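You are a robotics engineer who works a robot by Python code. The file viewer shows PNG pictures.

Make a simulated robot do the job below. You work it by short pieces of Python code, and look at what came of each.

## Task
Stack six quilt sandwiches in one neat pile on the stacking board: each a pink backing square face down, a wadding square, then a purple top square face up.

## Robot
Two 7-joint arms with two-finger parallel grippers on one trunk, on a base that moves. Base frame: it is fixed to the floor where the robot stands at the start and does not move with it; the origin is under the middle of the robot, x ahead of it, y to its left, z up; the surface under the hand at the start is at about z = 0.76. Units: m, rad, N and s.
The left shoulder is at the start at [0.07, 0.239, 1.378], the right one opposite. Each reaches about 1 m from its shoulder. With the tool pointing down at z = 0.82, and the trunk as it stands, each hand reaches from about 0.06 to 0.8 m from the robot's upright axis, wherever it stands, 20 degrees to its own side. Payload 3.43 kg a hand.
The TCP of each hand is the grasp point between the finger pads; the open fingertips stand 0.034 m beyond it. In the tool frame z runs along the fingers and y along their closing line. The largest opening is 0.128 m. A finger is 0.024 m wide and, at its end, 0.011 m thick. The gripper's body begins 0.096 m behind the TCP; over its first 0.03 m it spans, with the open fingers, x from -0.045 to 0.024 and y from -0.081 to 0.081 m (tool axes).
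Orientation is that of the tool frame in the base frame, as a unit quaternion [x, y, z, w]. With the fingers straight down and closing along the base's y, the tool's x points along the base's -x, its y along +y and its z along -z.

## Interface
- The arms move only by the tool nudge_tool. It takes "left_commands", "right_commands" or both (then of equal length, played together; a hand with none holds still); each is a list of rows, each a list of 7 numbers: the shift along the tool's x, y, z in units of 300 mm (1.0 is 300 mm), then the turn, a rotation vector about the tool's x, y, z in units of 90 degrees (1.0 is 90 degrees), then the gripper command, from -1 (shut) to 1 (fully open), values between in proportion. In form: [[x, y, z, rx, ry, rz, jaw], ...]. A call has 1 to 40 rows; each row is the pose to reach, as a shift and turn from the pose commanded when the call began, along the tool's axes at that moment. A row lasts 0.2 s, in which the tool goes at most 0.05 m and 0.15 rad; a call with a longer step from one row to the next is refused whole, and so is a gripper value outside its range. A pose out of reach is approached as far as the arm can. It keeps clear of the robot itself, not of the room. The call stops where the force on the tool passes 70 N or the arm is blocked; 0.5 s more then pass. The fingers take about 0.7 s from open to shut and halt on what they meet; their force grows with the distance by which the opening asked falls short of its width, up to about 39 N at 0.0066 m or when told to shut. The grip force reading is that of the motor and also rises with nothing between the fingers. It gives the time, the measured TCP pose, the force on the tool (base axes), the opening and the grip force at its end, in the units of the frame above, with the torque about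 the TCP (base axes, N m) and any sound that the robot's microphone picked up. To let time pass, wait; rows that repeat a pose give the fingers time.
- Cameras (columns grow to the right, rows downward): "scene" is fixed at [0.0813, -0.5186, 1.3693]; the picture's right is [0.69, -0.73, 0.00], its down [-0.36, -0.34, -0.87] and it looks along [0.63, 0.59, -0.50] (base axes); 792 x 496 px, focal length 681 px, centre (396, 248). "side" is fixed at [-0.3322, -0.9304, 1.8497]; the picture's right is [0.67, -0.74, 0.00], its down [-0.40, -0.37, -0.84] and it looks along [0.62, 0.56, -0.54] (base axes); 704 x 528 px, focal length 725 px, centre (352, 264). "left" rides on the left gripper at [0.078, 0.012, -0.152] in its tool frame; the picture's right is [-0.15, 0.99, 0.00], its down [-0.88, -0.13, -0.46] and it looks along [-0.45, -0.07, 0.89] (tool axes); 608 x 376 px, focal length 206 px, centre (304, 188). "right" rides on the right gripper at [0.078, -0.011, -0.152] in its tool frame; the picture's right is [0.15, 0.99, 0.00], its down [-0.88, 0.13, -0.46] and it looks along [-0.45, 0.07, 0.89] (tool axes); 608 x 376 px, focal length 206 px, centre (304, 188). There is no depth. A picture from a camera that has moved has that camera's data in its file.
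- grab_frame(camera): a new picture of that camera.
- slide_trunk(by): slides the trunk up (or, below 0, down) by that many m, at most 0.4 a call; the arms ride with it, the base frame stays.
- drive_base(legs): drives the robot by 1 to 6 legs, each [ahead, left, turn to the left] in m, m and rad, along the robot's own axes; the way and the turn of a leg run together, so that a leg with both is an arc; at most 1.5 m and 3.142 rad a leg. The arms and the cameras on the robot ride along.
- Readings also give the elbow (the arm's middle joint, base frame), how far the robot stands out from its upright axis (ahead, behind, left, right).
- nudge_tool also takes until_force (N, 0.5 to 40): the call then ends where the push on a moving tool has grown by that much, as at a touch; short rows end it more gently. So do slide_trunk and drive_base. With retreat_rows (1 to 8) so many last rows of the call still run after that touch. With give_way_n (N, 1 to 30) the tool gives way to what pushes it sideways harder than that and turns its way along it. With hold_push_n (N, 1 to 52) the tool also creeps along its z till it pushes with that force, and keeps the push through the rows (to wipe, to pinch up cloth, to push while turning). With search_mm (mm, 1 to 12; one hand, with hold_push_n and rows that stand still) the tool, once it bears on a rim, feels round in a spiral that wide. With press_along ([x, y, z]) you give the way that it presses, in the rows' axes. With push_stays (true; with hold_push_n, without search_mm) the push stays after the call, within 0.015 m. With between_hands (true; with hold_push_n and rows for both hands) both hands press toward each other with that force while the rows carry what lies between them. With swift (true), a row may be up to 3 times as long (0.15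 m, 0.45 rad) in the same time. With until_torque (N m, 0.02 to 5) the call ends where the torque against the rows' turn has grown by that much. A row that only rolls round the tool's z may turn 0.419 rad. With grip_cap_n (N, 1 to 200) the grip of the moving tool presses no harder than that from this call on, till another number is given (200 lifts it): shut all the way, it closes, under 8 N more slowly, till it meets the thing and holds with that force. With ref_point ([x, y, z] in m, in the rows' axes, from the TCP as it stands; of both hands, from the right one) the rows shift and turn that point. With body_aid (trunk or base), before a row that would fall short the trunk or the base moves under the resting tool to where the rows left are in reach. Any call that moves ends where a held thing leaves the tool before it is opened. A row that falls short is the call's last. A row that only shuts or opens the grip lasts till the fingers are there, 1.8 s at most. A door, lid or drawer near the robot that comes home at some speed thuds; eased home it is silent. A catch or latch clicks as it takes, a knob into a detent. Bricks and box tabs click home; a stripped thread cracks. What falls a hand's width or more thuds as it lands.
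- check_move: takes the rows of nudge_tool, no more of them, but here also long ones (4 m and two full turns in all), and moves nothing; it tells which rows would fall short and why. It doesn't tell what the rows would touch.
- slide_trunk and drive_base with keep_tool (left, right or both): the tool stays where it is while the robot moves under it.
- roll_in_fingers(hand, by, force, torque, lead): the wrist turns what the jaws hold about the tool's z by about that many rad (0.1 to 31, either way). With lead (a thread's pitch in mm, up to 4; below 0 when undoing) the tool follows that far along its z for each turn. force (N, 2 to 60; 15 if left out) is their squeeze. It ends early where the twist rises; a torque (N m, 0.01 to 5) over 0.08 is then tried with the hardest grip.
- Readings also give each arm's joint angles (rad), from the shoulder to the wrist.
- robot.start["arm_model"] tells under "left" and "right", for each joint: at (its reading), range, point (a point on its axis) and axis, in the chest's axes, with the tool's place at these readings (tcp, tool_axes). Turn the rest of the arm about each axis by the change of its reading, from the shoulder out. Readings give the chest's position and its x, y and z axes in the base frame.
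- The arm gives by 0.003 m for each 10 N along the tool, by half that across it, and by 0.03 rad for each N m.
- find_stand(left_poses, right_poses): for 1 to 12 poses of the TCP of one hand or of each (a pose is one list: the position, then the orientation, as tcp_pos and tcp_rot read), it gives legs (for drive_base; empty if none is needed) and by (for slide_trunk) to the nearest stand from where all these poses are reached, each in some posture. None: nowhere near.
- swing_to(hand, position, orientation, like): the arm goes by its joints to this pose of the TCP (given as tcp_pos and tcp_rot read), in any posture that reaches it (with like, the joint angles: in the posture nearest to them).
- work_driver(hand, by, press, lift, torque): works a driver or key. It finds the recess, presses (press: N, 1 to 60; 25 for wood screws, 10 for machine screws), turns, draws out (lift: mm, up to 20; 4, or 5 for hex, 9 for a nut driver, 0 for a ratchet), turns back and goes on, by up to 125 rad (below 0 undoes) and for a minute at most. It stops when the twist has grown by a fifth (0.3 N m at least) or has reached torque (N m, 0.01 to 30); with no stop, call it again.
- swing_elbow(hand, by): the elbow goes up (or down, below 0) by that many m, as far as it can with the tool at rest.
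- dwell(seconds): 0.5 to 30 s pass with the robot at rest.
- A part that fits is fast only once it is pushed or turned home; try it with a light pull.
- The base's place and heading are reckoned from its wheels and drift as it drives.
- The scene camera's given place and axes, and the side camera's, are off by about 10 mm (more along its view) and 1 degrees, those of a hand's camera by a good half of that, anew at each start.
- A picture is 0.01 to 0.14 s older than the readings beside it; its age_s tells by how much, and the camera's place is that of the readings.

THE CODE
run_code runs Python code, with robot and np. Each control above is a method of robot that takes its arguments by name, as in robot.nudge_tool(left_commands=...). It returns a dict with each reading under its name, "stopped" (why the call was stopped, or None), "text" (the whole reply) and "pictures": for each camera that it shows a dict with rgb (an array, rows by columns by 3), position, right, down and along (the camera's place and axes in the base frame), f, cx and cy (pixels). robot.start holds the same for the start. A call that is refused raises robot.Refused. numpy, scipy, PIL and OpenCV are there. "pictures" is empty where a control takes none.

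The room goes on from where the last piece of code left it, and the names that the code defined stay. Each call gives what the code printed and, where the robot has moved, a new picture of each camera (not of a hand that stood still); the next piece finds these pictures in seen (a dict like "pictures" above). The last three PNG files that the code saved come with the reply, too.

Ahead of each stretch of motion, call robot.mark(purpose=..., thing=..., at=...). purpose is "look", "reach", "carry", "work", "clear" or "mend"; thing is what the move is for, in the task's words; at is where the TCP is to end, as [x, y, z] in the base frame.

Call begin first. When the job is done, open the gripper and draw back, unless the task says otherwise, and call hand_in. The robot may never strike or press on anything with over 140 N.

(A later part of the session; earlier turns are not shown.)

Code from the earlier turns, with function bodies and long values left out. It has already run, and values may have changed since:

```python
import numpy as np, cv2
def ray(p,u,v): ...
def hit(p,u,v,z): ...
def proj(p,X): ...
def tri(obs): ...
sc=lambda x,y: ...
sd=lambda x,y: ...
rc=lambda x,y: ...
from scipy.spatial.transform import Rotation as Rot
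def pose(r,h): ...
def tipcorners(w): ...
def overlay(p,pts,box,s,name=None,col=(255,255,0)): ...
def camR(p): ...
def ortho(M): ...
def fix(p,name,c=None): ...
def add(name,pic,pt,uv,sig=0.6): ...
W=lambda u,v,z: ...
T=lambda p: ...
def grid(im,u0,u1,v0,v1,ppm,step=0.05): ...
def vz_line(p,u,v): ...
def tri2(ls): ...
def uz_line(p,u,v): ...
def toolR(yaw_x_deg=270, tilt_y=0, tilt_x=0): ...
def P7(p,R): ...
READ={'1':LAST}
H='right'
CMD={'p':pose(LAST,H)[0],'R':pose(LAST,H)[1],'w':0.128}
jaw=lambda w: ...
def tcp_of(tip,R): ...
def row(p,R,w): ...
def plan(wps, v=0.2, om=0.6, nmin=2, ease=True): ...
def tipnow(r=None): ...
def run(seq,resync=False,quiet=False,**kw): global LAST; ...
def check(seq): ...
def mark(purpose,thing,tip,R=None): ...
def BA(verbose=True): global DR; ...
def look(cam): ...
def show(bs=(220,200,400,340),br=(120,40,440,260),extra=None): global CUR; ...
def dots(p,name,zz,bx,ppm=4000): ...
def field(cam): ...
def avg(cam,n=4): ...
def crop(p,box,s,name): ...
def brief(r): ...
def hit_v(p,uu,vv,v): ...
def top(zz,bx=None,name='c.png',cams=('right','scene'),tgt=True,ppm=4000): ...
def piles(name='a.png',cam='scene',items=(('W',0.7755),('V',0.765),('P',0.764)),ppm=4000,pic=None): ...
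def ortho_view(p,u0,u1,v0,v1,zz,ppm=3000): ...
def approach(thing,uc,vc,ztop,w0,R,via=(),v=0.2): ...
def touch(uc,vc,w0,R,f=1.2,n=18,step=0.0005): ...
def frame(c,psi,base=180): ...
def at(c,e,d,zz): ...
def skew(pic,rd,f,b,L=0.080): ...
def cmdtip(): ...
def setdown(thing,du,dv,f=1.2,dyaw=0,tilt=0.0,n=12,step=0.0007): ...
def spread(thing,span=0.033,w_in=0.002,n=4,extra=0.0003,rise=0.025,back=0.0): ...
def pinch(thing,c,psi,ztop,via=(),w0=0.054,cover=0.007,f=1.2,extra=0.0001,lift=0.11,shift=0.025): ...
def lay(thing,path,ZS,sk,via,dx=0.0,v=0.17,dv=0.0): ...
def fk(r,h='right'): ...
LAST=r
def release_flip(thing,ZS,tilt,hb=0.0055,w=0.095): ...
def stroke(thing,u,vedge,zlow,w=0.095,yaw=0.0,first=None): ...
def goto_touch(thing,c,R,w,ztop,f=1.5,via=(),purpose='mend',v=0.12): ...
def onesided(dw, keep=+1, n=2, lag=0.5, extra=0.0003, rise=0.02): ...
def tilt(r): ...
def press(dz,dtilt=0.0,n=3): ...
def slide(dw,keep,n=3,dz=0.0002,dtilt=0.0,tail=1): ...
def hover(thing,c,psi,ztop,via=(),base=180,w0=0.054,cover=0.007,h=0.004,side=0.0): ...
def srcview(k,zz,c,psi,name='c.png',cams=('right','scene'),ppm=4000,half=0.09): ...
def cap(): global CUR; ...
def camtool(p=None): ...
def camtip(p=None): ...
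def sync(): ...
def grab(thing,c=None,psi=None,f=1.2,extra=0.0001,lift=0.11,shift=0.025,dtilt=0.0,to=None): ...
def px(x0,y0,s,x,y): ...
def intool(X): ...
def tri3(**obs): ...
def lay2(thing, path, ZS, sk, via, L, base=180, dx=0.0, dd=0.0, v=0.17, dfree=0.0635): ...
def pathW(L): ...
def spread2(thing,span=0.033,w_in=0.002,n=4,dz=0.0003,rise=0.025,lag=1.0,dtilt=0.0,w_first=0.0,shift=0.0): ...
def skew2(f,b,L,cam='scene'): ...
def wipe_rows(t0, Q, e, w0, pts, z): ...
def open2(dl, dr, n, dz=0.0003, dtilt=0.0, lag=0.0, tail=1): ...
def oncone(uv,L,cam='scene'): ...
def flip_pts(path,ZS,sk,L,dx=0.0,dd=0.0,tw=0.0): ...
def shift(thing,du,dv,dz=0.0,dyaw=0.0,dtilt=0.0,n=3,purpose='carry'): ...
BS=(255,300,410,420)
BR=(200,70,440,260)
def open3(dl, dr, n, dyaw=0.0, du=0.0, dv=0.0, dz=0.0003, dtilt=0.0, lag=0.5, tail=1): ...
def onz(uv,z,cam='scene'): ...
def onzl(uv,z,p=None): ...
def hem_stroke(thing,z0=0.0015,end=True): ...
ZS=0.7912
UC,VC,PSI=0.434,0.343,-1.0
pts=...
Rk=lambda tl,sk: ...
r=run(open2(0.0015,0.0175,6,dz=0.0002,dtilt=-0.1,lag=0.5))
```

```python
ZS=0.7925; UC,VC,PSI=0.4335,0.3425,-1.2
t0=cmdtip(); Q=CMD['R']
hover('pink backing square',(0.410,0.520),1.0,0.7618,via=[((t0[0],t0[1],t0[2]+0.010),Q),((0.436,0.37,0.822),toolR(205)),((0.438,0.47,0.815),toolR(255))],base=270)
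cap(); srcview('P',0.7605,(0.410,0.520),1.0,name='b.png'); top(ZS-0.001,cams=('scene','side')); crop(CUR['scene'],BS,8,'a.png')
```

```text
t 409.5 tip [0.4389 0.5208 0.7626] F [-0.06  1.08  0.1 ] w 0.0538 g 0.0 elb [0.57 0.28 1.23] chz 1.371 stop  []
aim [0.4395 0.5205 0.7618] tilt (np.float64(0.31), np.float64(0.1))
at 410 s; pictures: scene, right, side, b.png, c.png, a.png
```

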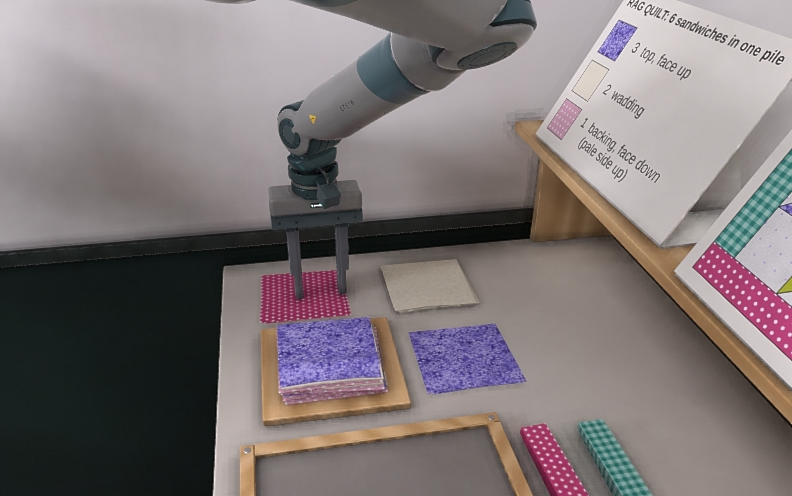

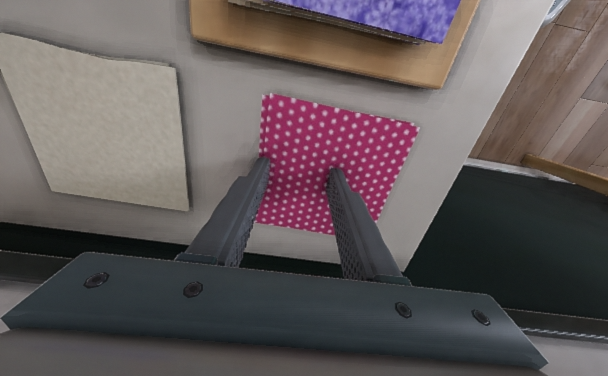

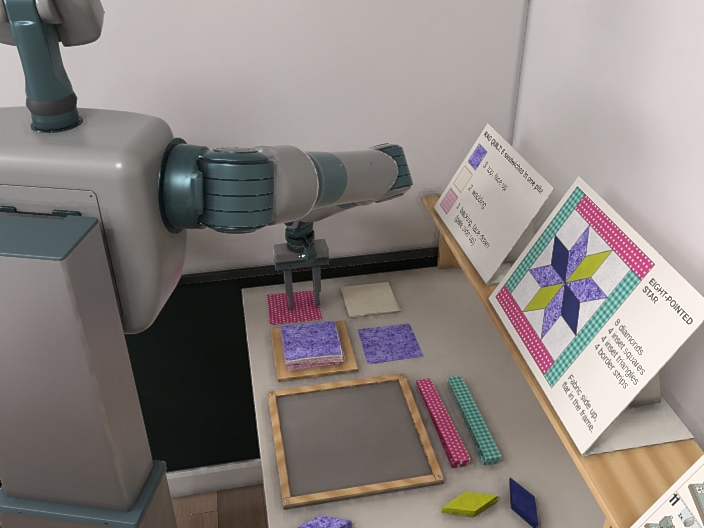

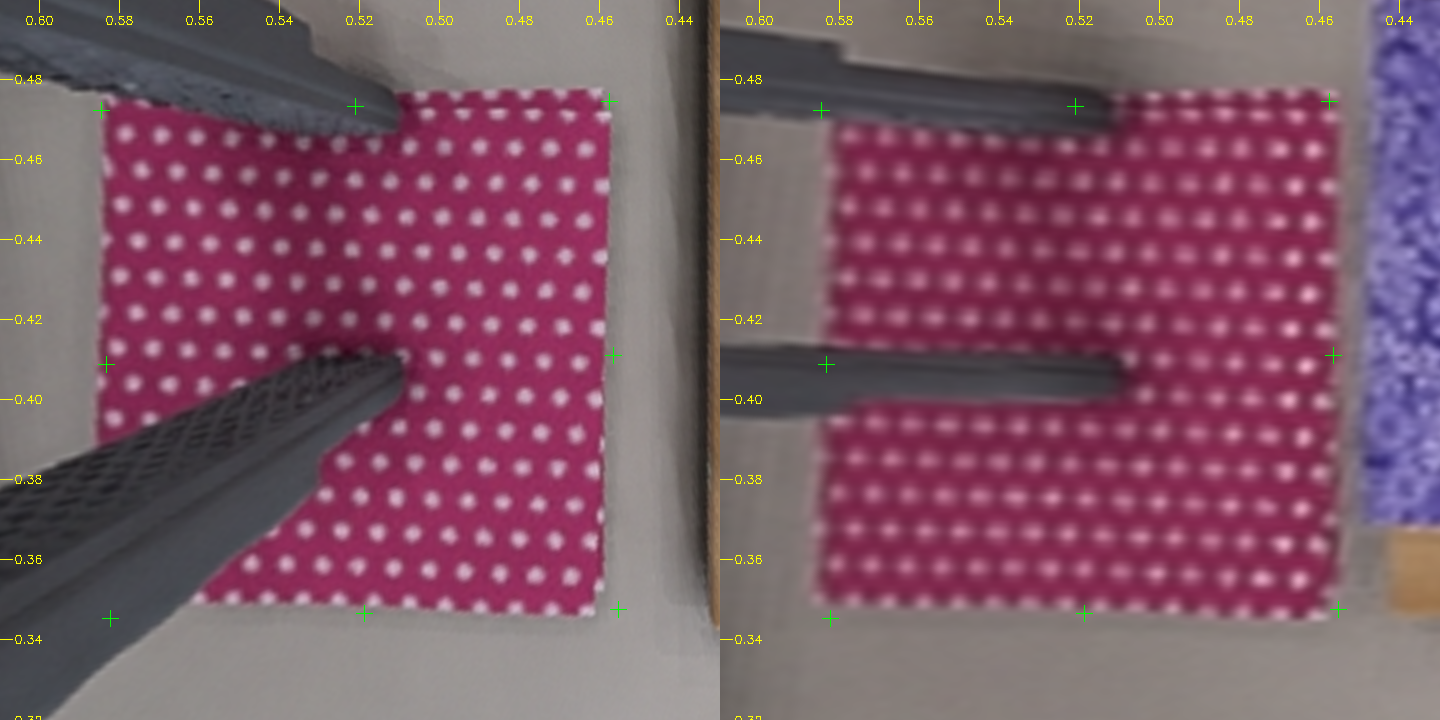

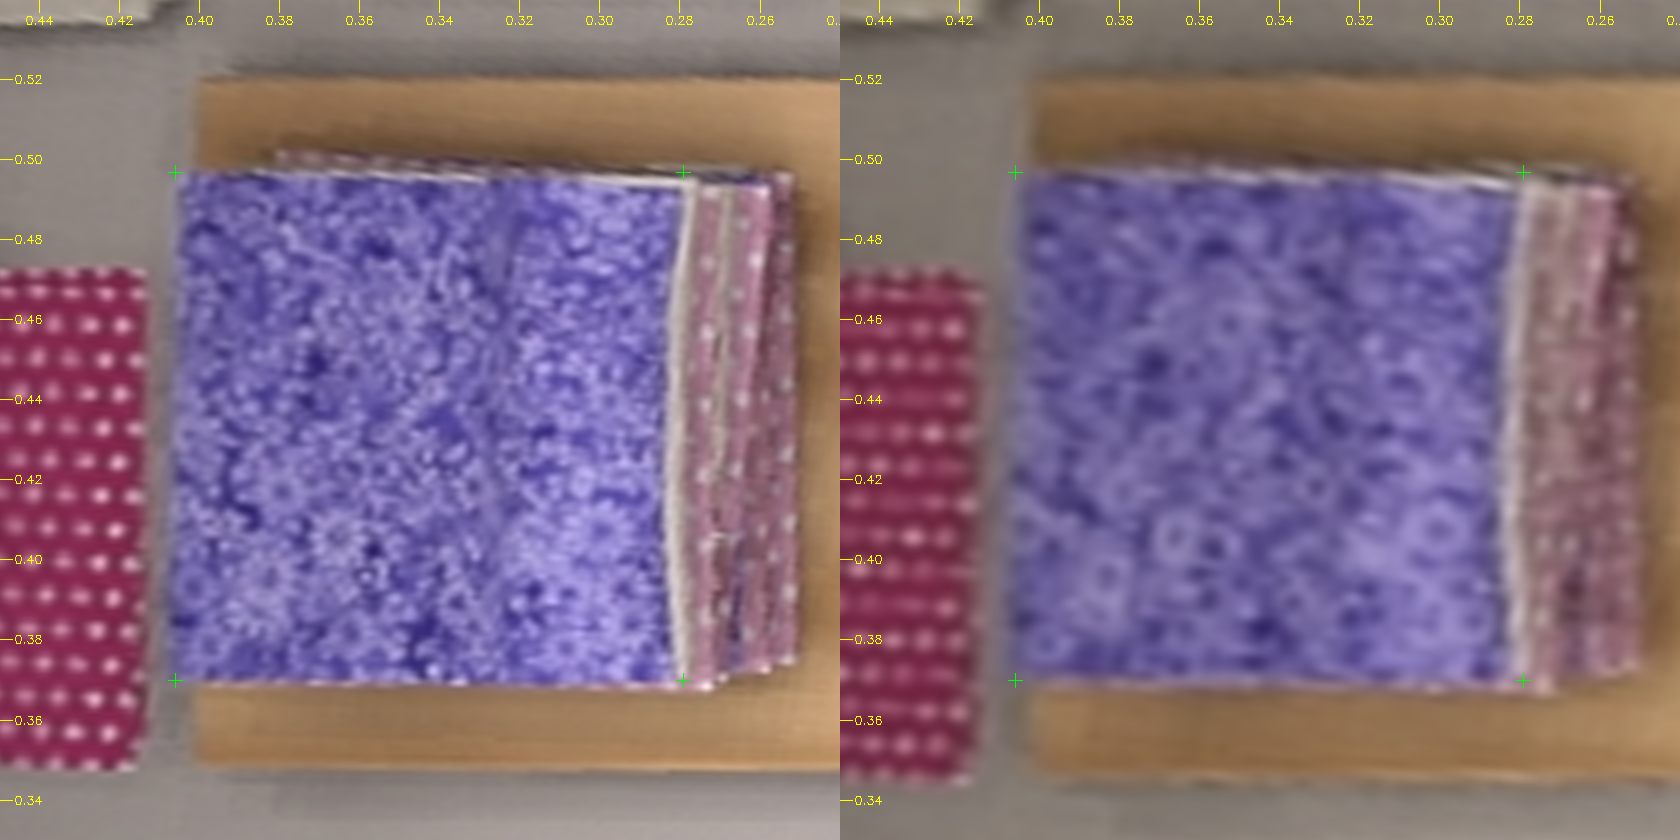

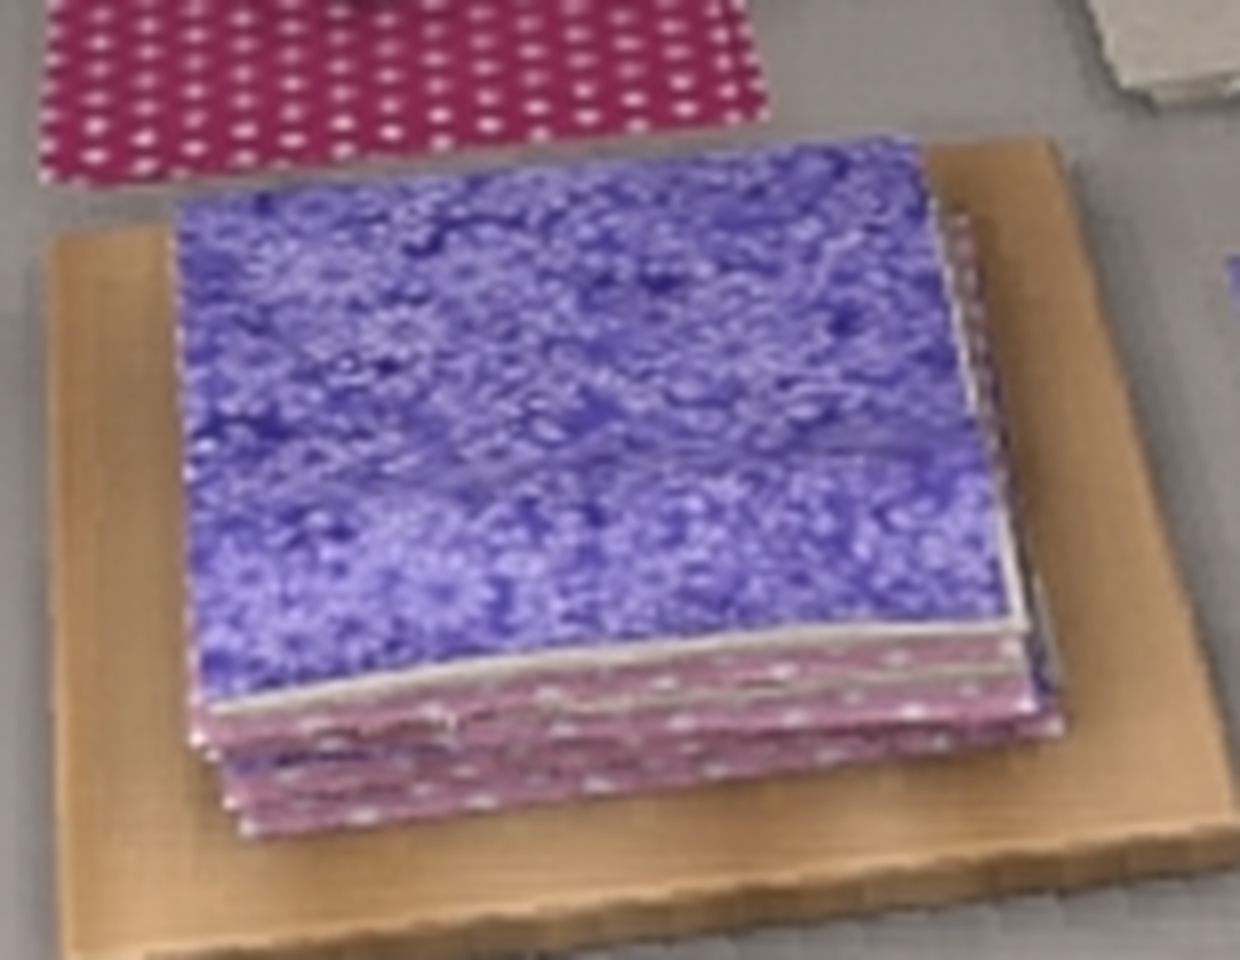

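```python
print(camtip().round(4))
c=(0.4113,0.5228); psi=-1.7
R,e,ex=frame(c,psi,270); t=np.array(at(np.array(c),e,-0.0635+0.007+0.027,0.7618)); ct=camtip(); t0=cmdtip()
if ct[2]<0.7645: run([(tcp_of(t0+[*(t[:2]-ct[:2]),0.7645-ct[2]],R),R,0.054)])
ok=grab('pink backing square',c=c,psi=psi,lift=0)
print(ok)
if ok:
    t0=tipnow()
    P0=flip_pts([(-0.069,0.092,0,0.5)],ZS,0,0.083,tw=4)[0]
    mark('carry','pink backing square',P0[0],P0[1])
    seq=plan([(at(t0,e,0.003,t0[2]+0.035),R,0.0),(at(t0,e,0.020,t0[2]+0.102),R,0.0),((0.447,0.46,0.898),R,0.0),((0.495,0.365,0.898),P0[1],0.0),P0],v=0.15)
    print(check(seq)[:60]); run(seq); print(P0[0],camtip().round(4))
    cap(); CUR['left']=look('left'); crop(CUR['scene'],(330,270,430,390),10,'a.png'); crop(CUR['right'],(260,70,360,190),10,'b.png'); crop(CUR['left'],(0,190,60,250),16,'c.png')
```

```text
[0.4391 0.5204 0.7626]
t 410.4 tip [0.44   0.5215 0.7654] F [ 0.46  0.22 -1.1 ] w 0.0538 g 0.0 elb [0.58 0.28 1.23] chz 1.371 stop  []
t 412.8 tip [0.442  0.5236 0.7629] F [ 0.7 -0.1  0.6] w 0.0538 g 0.0 elb [0.58 0.28 1.23] chz 1.371 stop stopped in row 10 (right hand): the force on the tool changed by as mu []
tilt (np.float64(0.31), np.float64(0.11))
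t 414.6 tip [0.4405 0.5217 0.7628] F [-0.14 -0.48  0.5 ] w 0.0 g 29.6 elb [0.58 0.28 1.23] chz 1.371 stop  []
EMPTY
False
at 415 s; pictures: scene, right, side
```

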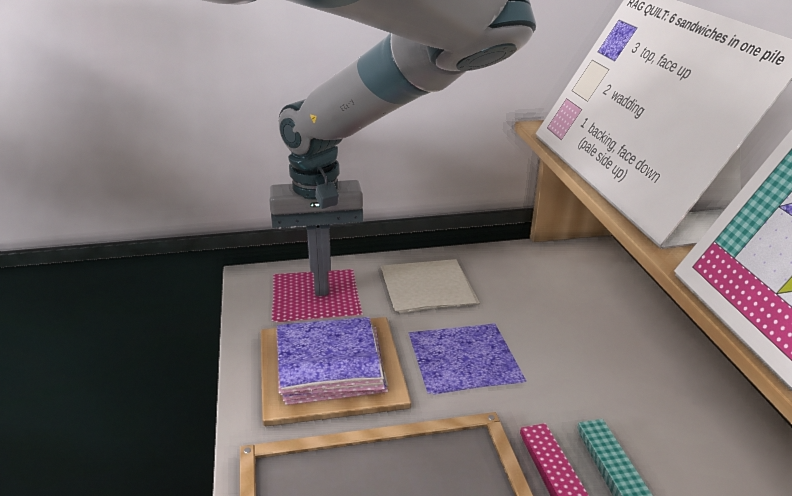

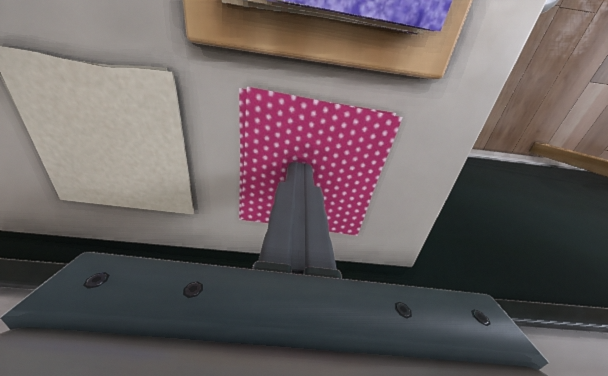

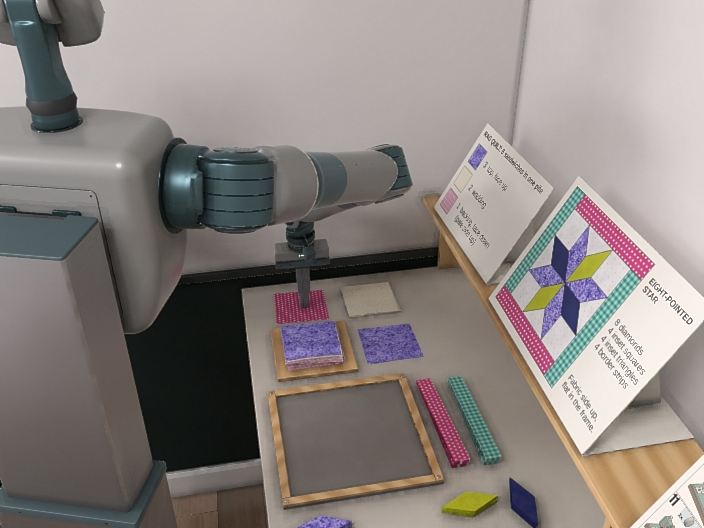

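```python
cap(); srcview('P',0.7605,(0.4313,0.5228),-1.7,name='b.png')
r=LAST; Rm=pose(r,H)[1]; print(tilt(r), tilt(READ['touch']), (pose(READ['touch'],H)[1].T@np.array(READ['touch']['right_torque'])).round(3))
a,Rt=camtool(); print(np.degrees(np.arcsin(-Rt[2,1])), np.degrees(np.arcsin(-CMD['R'][2,1])))
```

```text
(np.float64(0.3), np.float64(0.36)) (np.float64(0.31), np.float64(0.11)) [-0.008  0.006 -0.01 ]
0.526586970541268 0.306403049986326
at 415 s; pictures: b.png
```

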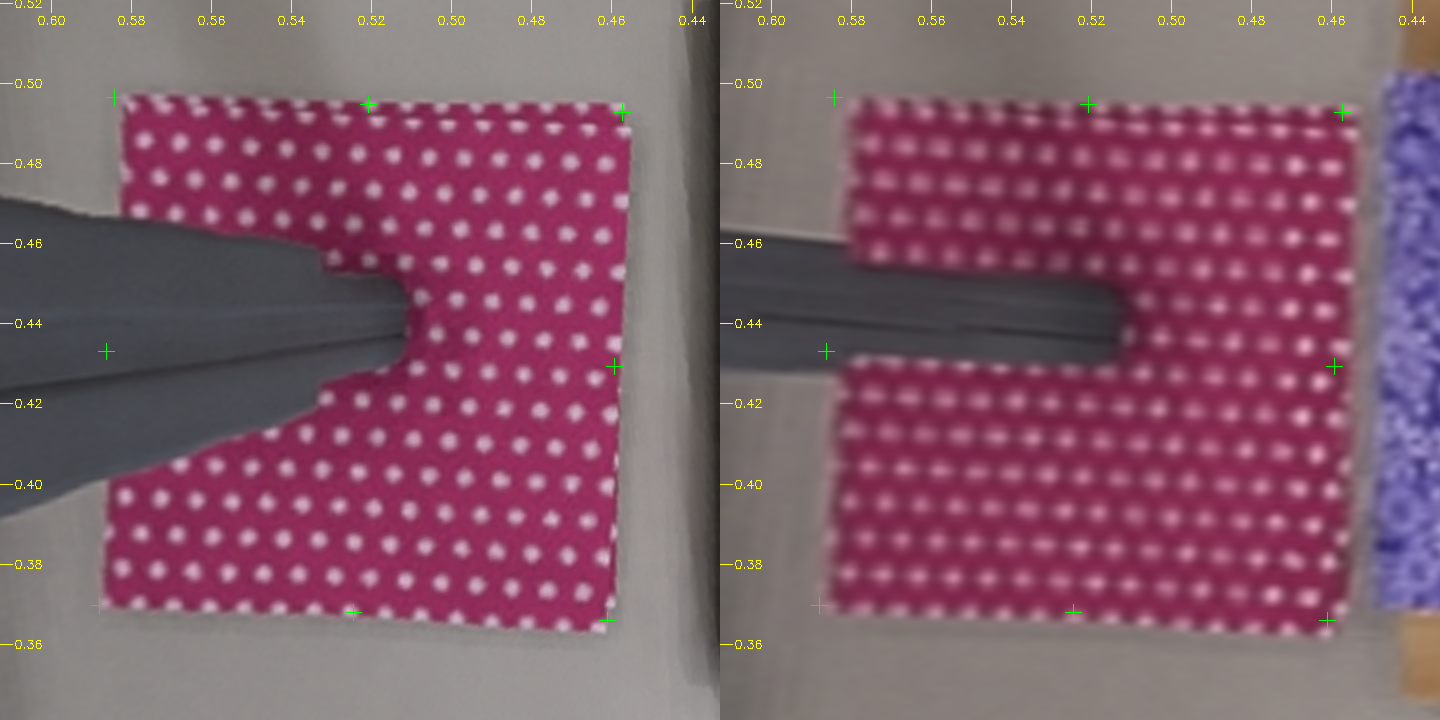

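```python
c=(0.4293,0.5217); psi=-2.85
R,e,ex=frame(c,psi,270); t=np.array(at(np.array(c),e,-0.0635+0.008+0.027,0.7625)); CMD['p'],CMD['R']=pose(LAST,H); t0=cmdtip()
R=R@Rot.from_euler('x',-0.1,degrees=True).as_matrix()
mark('mend','pink backing square',t,R)
run([(tcp_of(t0+[0,0,0.004],R),R,0.004),(tcp_of((t0+t)/2+[0,0,0.006],R),R,0.03),(tcp_of(t+[0,0,0.005],R),R,0.054),(tcp_of(t+[0,0,0.003],R),R,0.054)])
print(tilt(LAST),camtip().round(4),t.round(4))
err=np.clip(t[:2]-tipnow()[:2],-0.002,0.002); t0=cmdtip(); Q=R@Rot.from_euler('x',-0.1-tilt(LAST)[0],degrees=True).as_matrix()
r=run([(tcp_of(t0+[*(err*min(i,2)/2),-0.0006*i],Q),Q,0.054) for i in range(1,14)],until_force=2.0)
r=press(0.0002,n=3)
cap(); srcview('P',0.7605,c,psi,name='b.png')
```

```text
t 415.8 tip [0.4588 0.5206 0.7657] F [ 0.48 -0.14 -0.2 ] w 0.0541 g 0.1 elb [0.58 0.27 1.23] chz 1.371 stop  []
(np.float64(-0.2), np.float64(-0.16)) [0.4601 0.5209 0.7666] [0.4578 0.5203 0.7625]
t 418.2 tip [0.4564 0.5209 0.7617] F [ 0.28 -1.04  0.6 ] w 0.0541 g 0.1 elb [0.59 0.28 1.23] chz 1.371 stop stopped in row 9 (right hand): the force on the tool changed by as muc []
t 418.8 tip [0.4565 0.5209 0.7617] F [ 0.16 -0.38  0.3 ] w 0.0541 g 0.1 elb [0.59 0.28 1.23] chz 1.371 stop  []
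tilt (np.float64(-0.2), np.float64(-0.16)) tool F [ 0.37 -0.18 -0.3 ] tool torque [0.013 0.015 0.01 ]
at 419 s; pictures: scene, right, side, b.png
```

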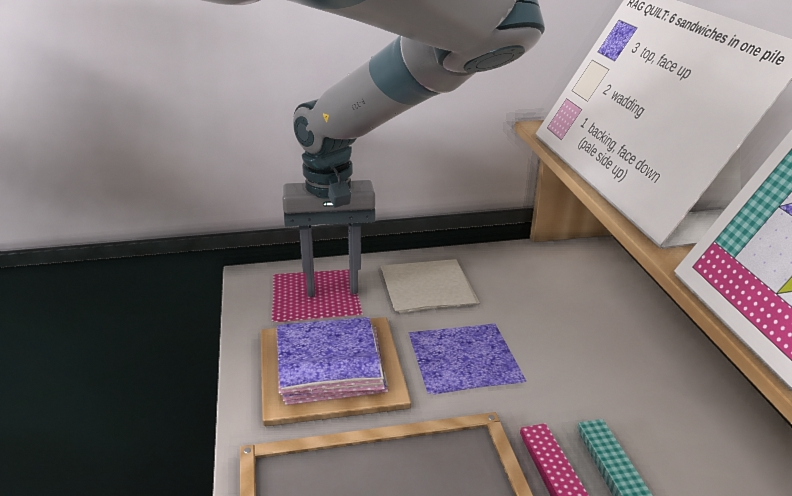

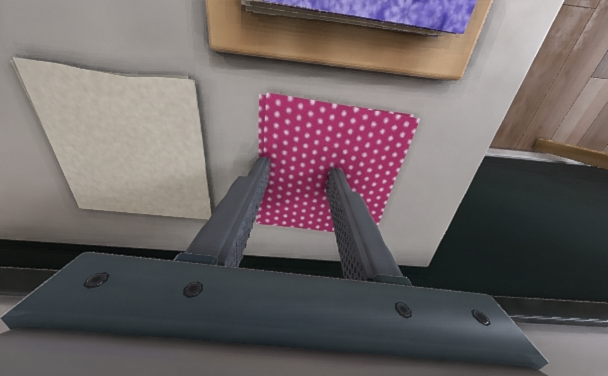

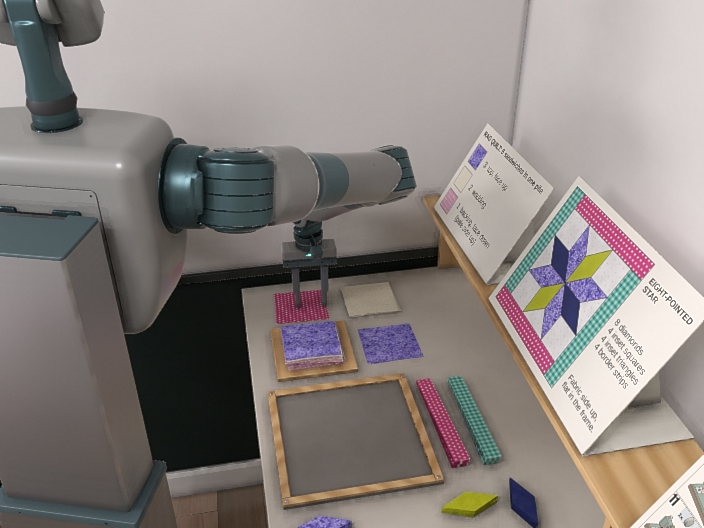

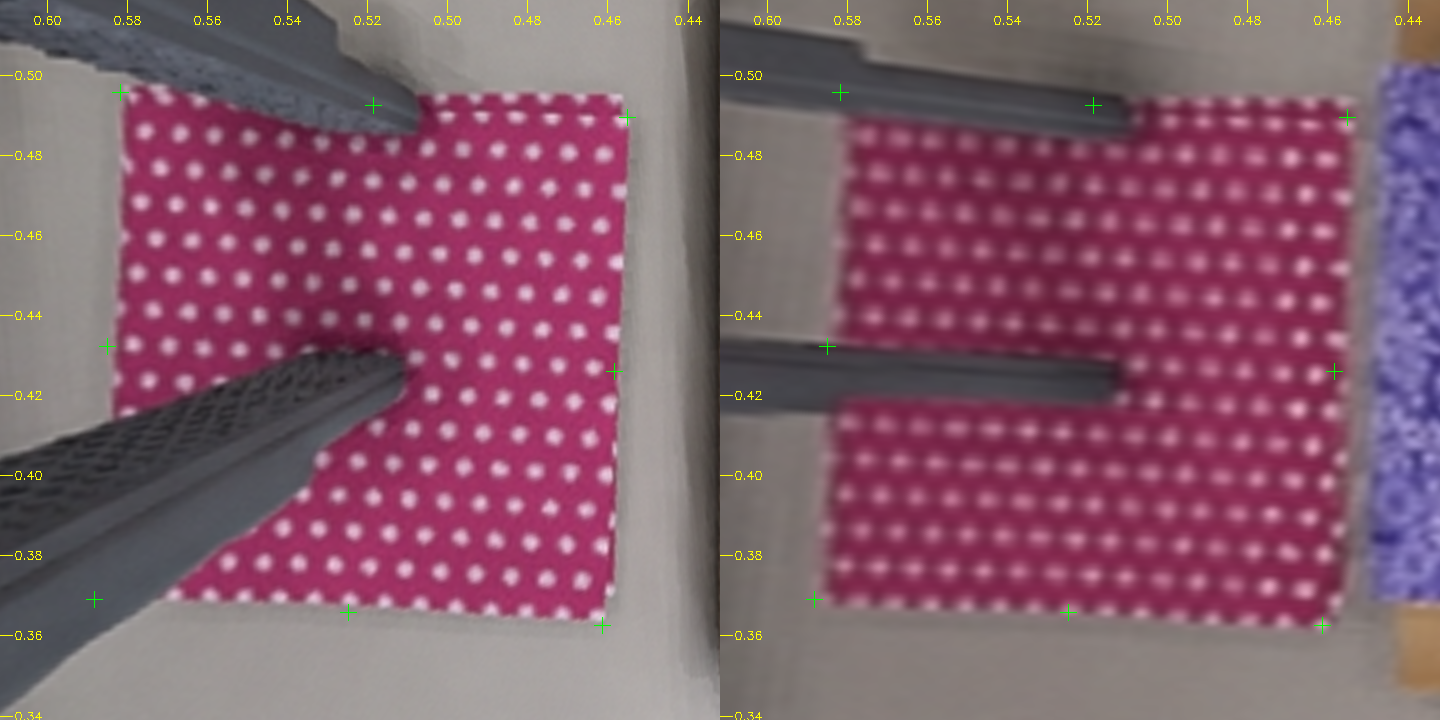

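```python
mark('work','pink backing square',tipnow(),CMD['R'])
p=CMD['p']+0.0004*CMD['R'][:,2]; Q=CMD['R']
r=run([(p,Q,w) for w in (0.054,0.047,0.040)]); Rm=pose(r,H)[1]; print(tilt(r),(Rm.T@np.array(r['right_torque'])).round(3))
cap(); srcview('P',0.7605,c,psi,name='b.png'); crop(CUR['scene'],(260,255,380,335),9,'a.png')
```

```text
t 419.9 tip [0.4568 0.521  0.7615] F [-0.34 -0.88  1.5 ] w 0.0401 g 0.1 elb [0.59 0.28 1.23] chz 1.3711 stop  []
(np.float64(-0.2), np.float64(-0.41)) [0.014 0.001 0.03 ]
at 420 s; pictures: scene, right, side, b.png, a.png
```

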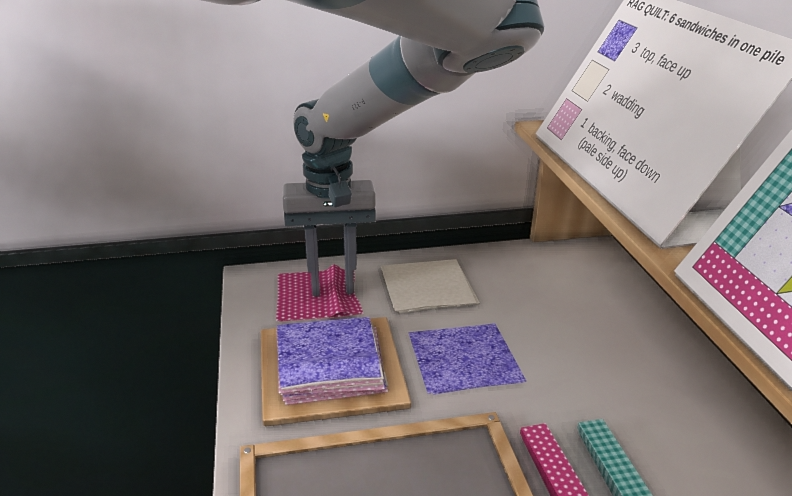

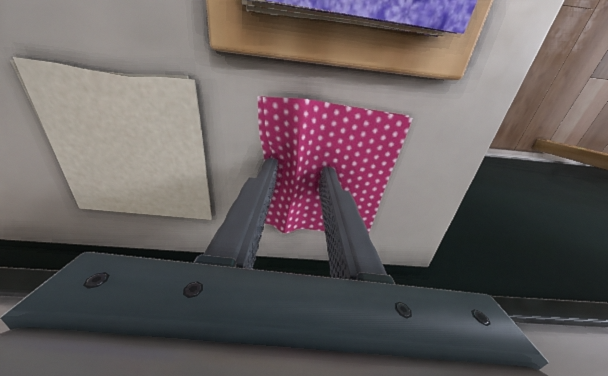

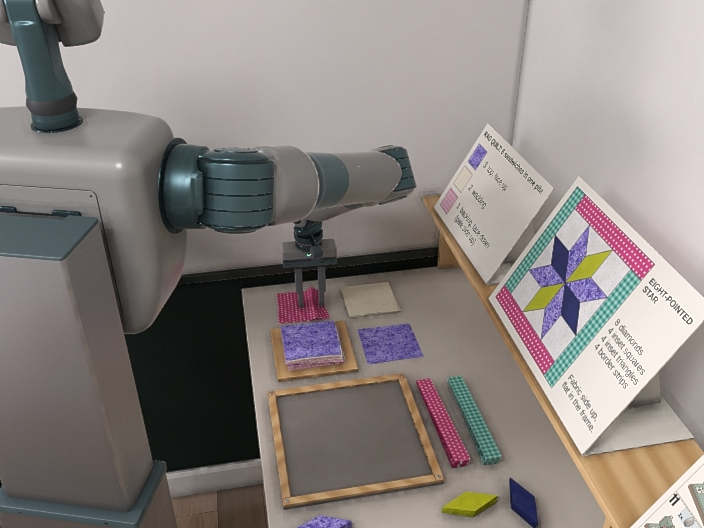

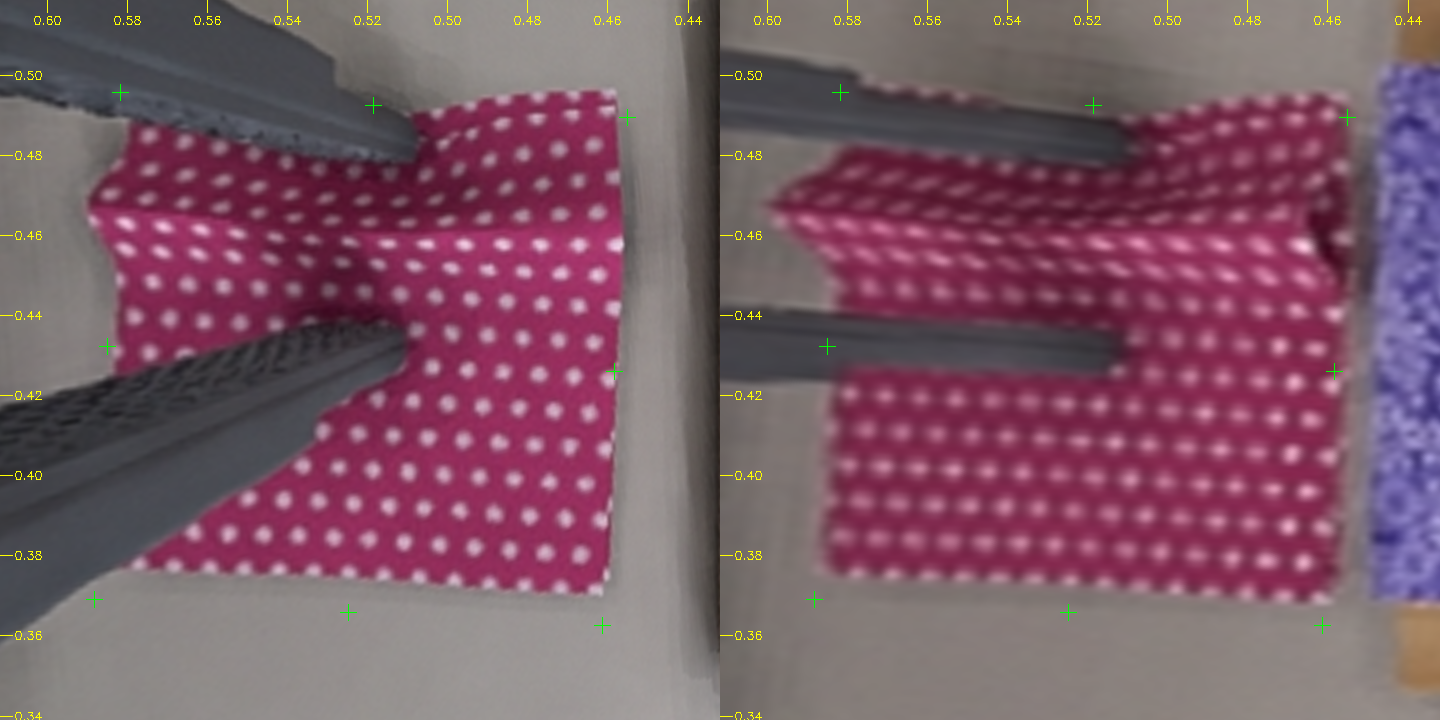

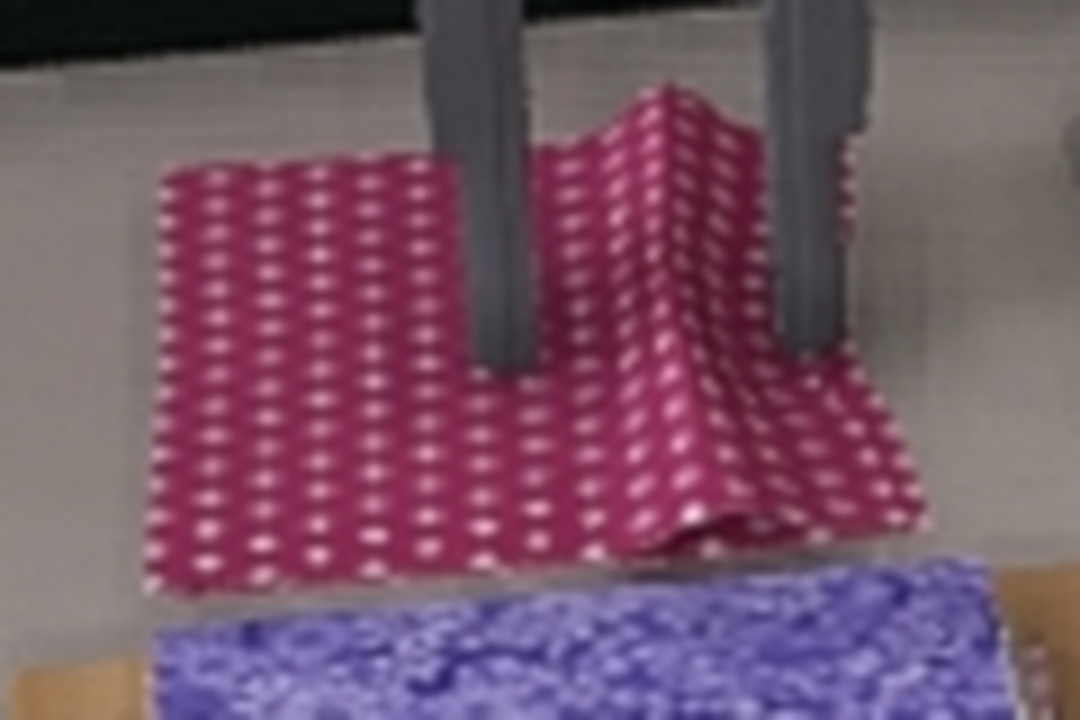

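```python
ps=avg('scene'); crop(ps,(320,295,370,325),24,'a.png'); crop(CUR['right'],(250,85,340,175),12,'b.png'); pl=avg('left'); crop(pl,(60,195,160,275),12,'c.png')
```

```text
at 420 s; pictures: a.png, b.png, c.png
```

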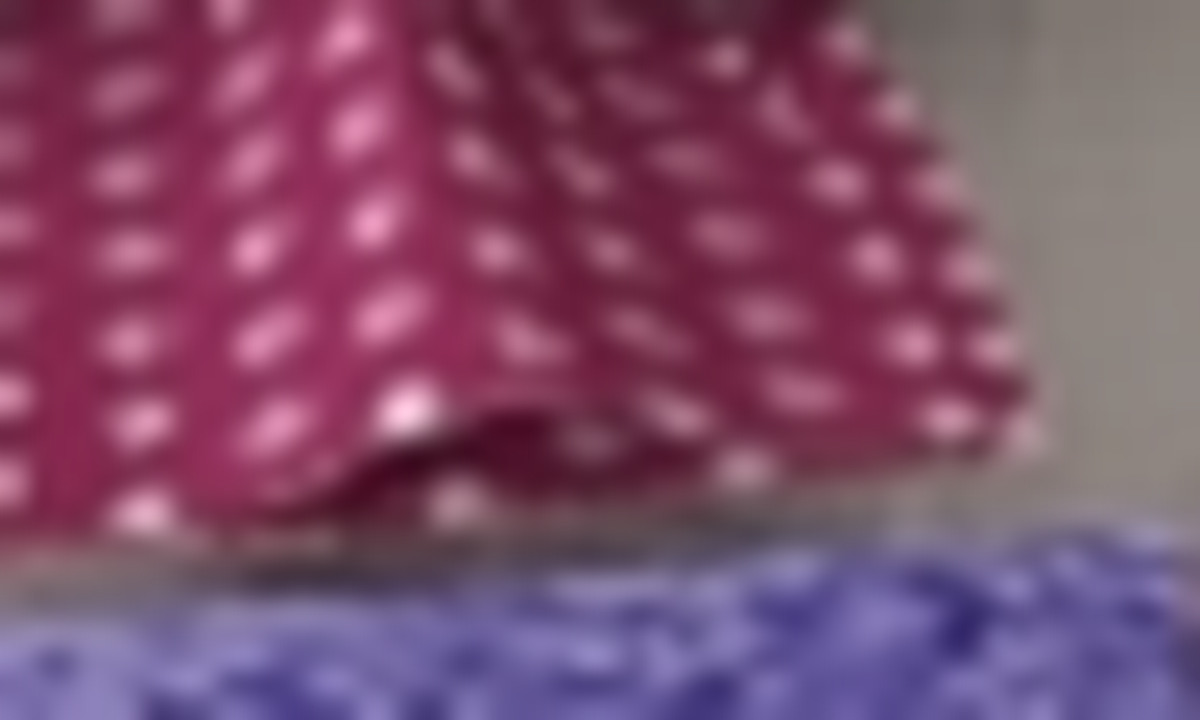

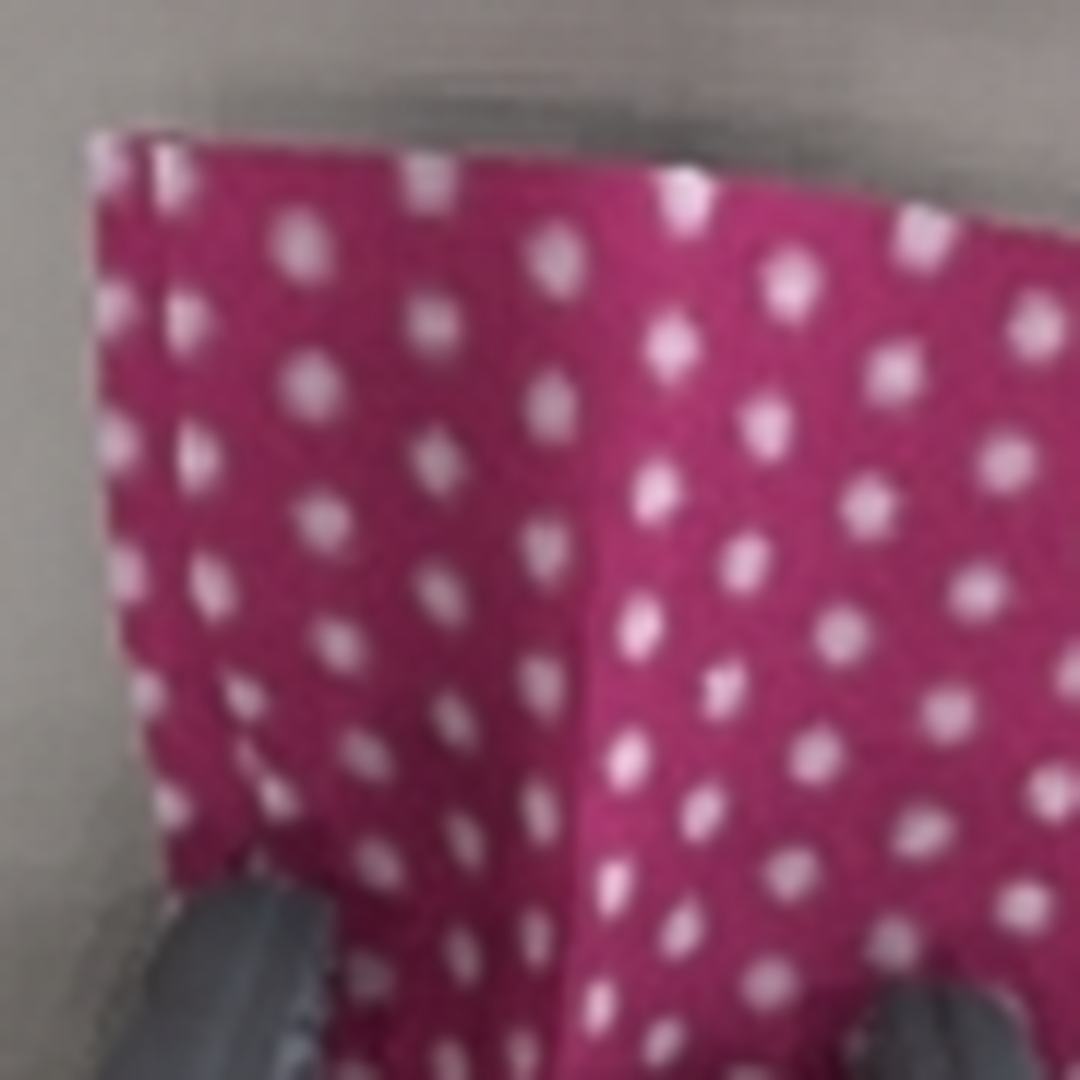

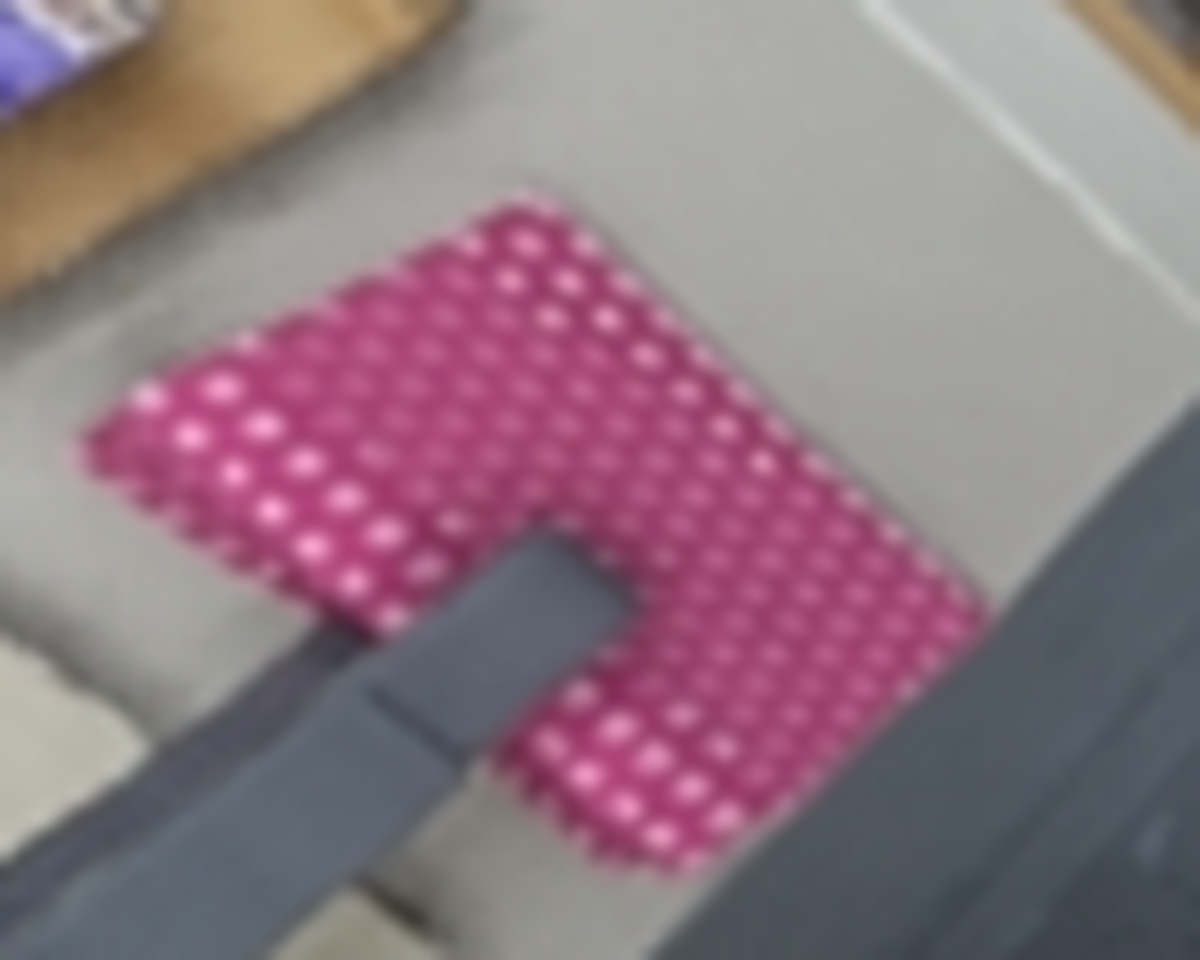

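```python
p=CMD['p']-0.0009*CMD['R'][:,2]; Q=CMD['R']
r=run([(p,Q,0.040)]*2); print(tilt(r),camtip().round(4))
cap(); srcview('P',0.7605,c,psi,name='b.png'); ps=avg('scene'); crop(ps,(260,255,380,335),9,'a.png')
```

```text
t 420.4 tip [0.458  0.521  0.7632] F [0.  1.  1.4] w 0.0401 g 0.1 elb [0.59 0.28 1.23] chz 1.371 stop  []
(np.float64(-0.2), np.float64(-0.41)) [0.458  0.5201 0.7638]
at 420 s; pictures: scene, side, b.png, a.png
```

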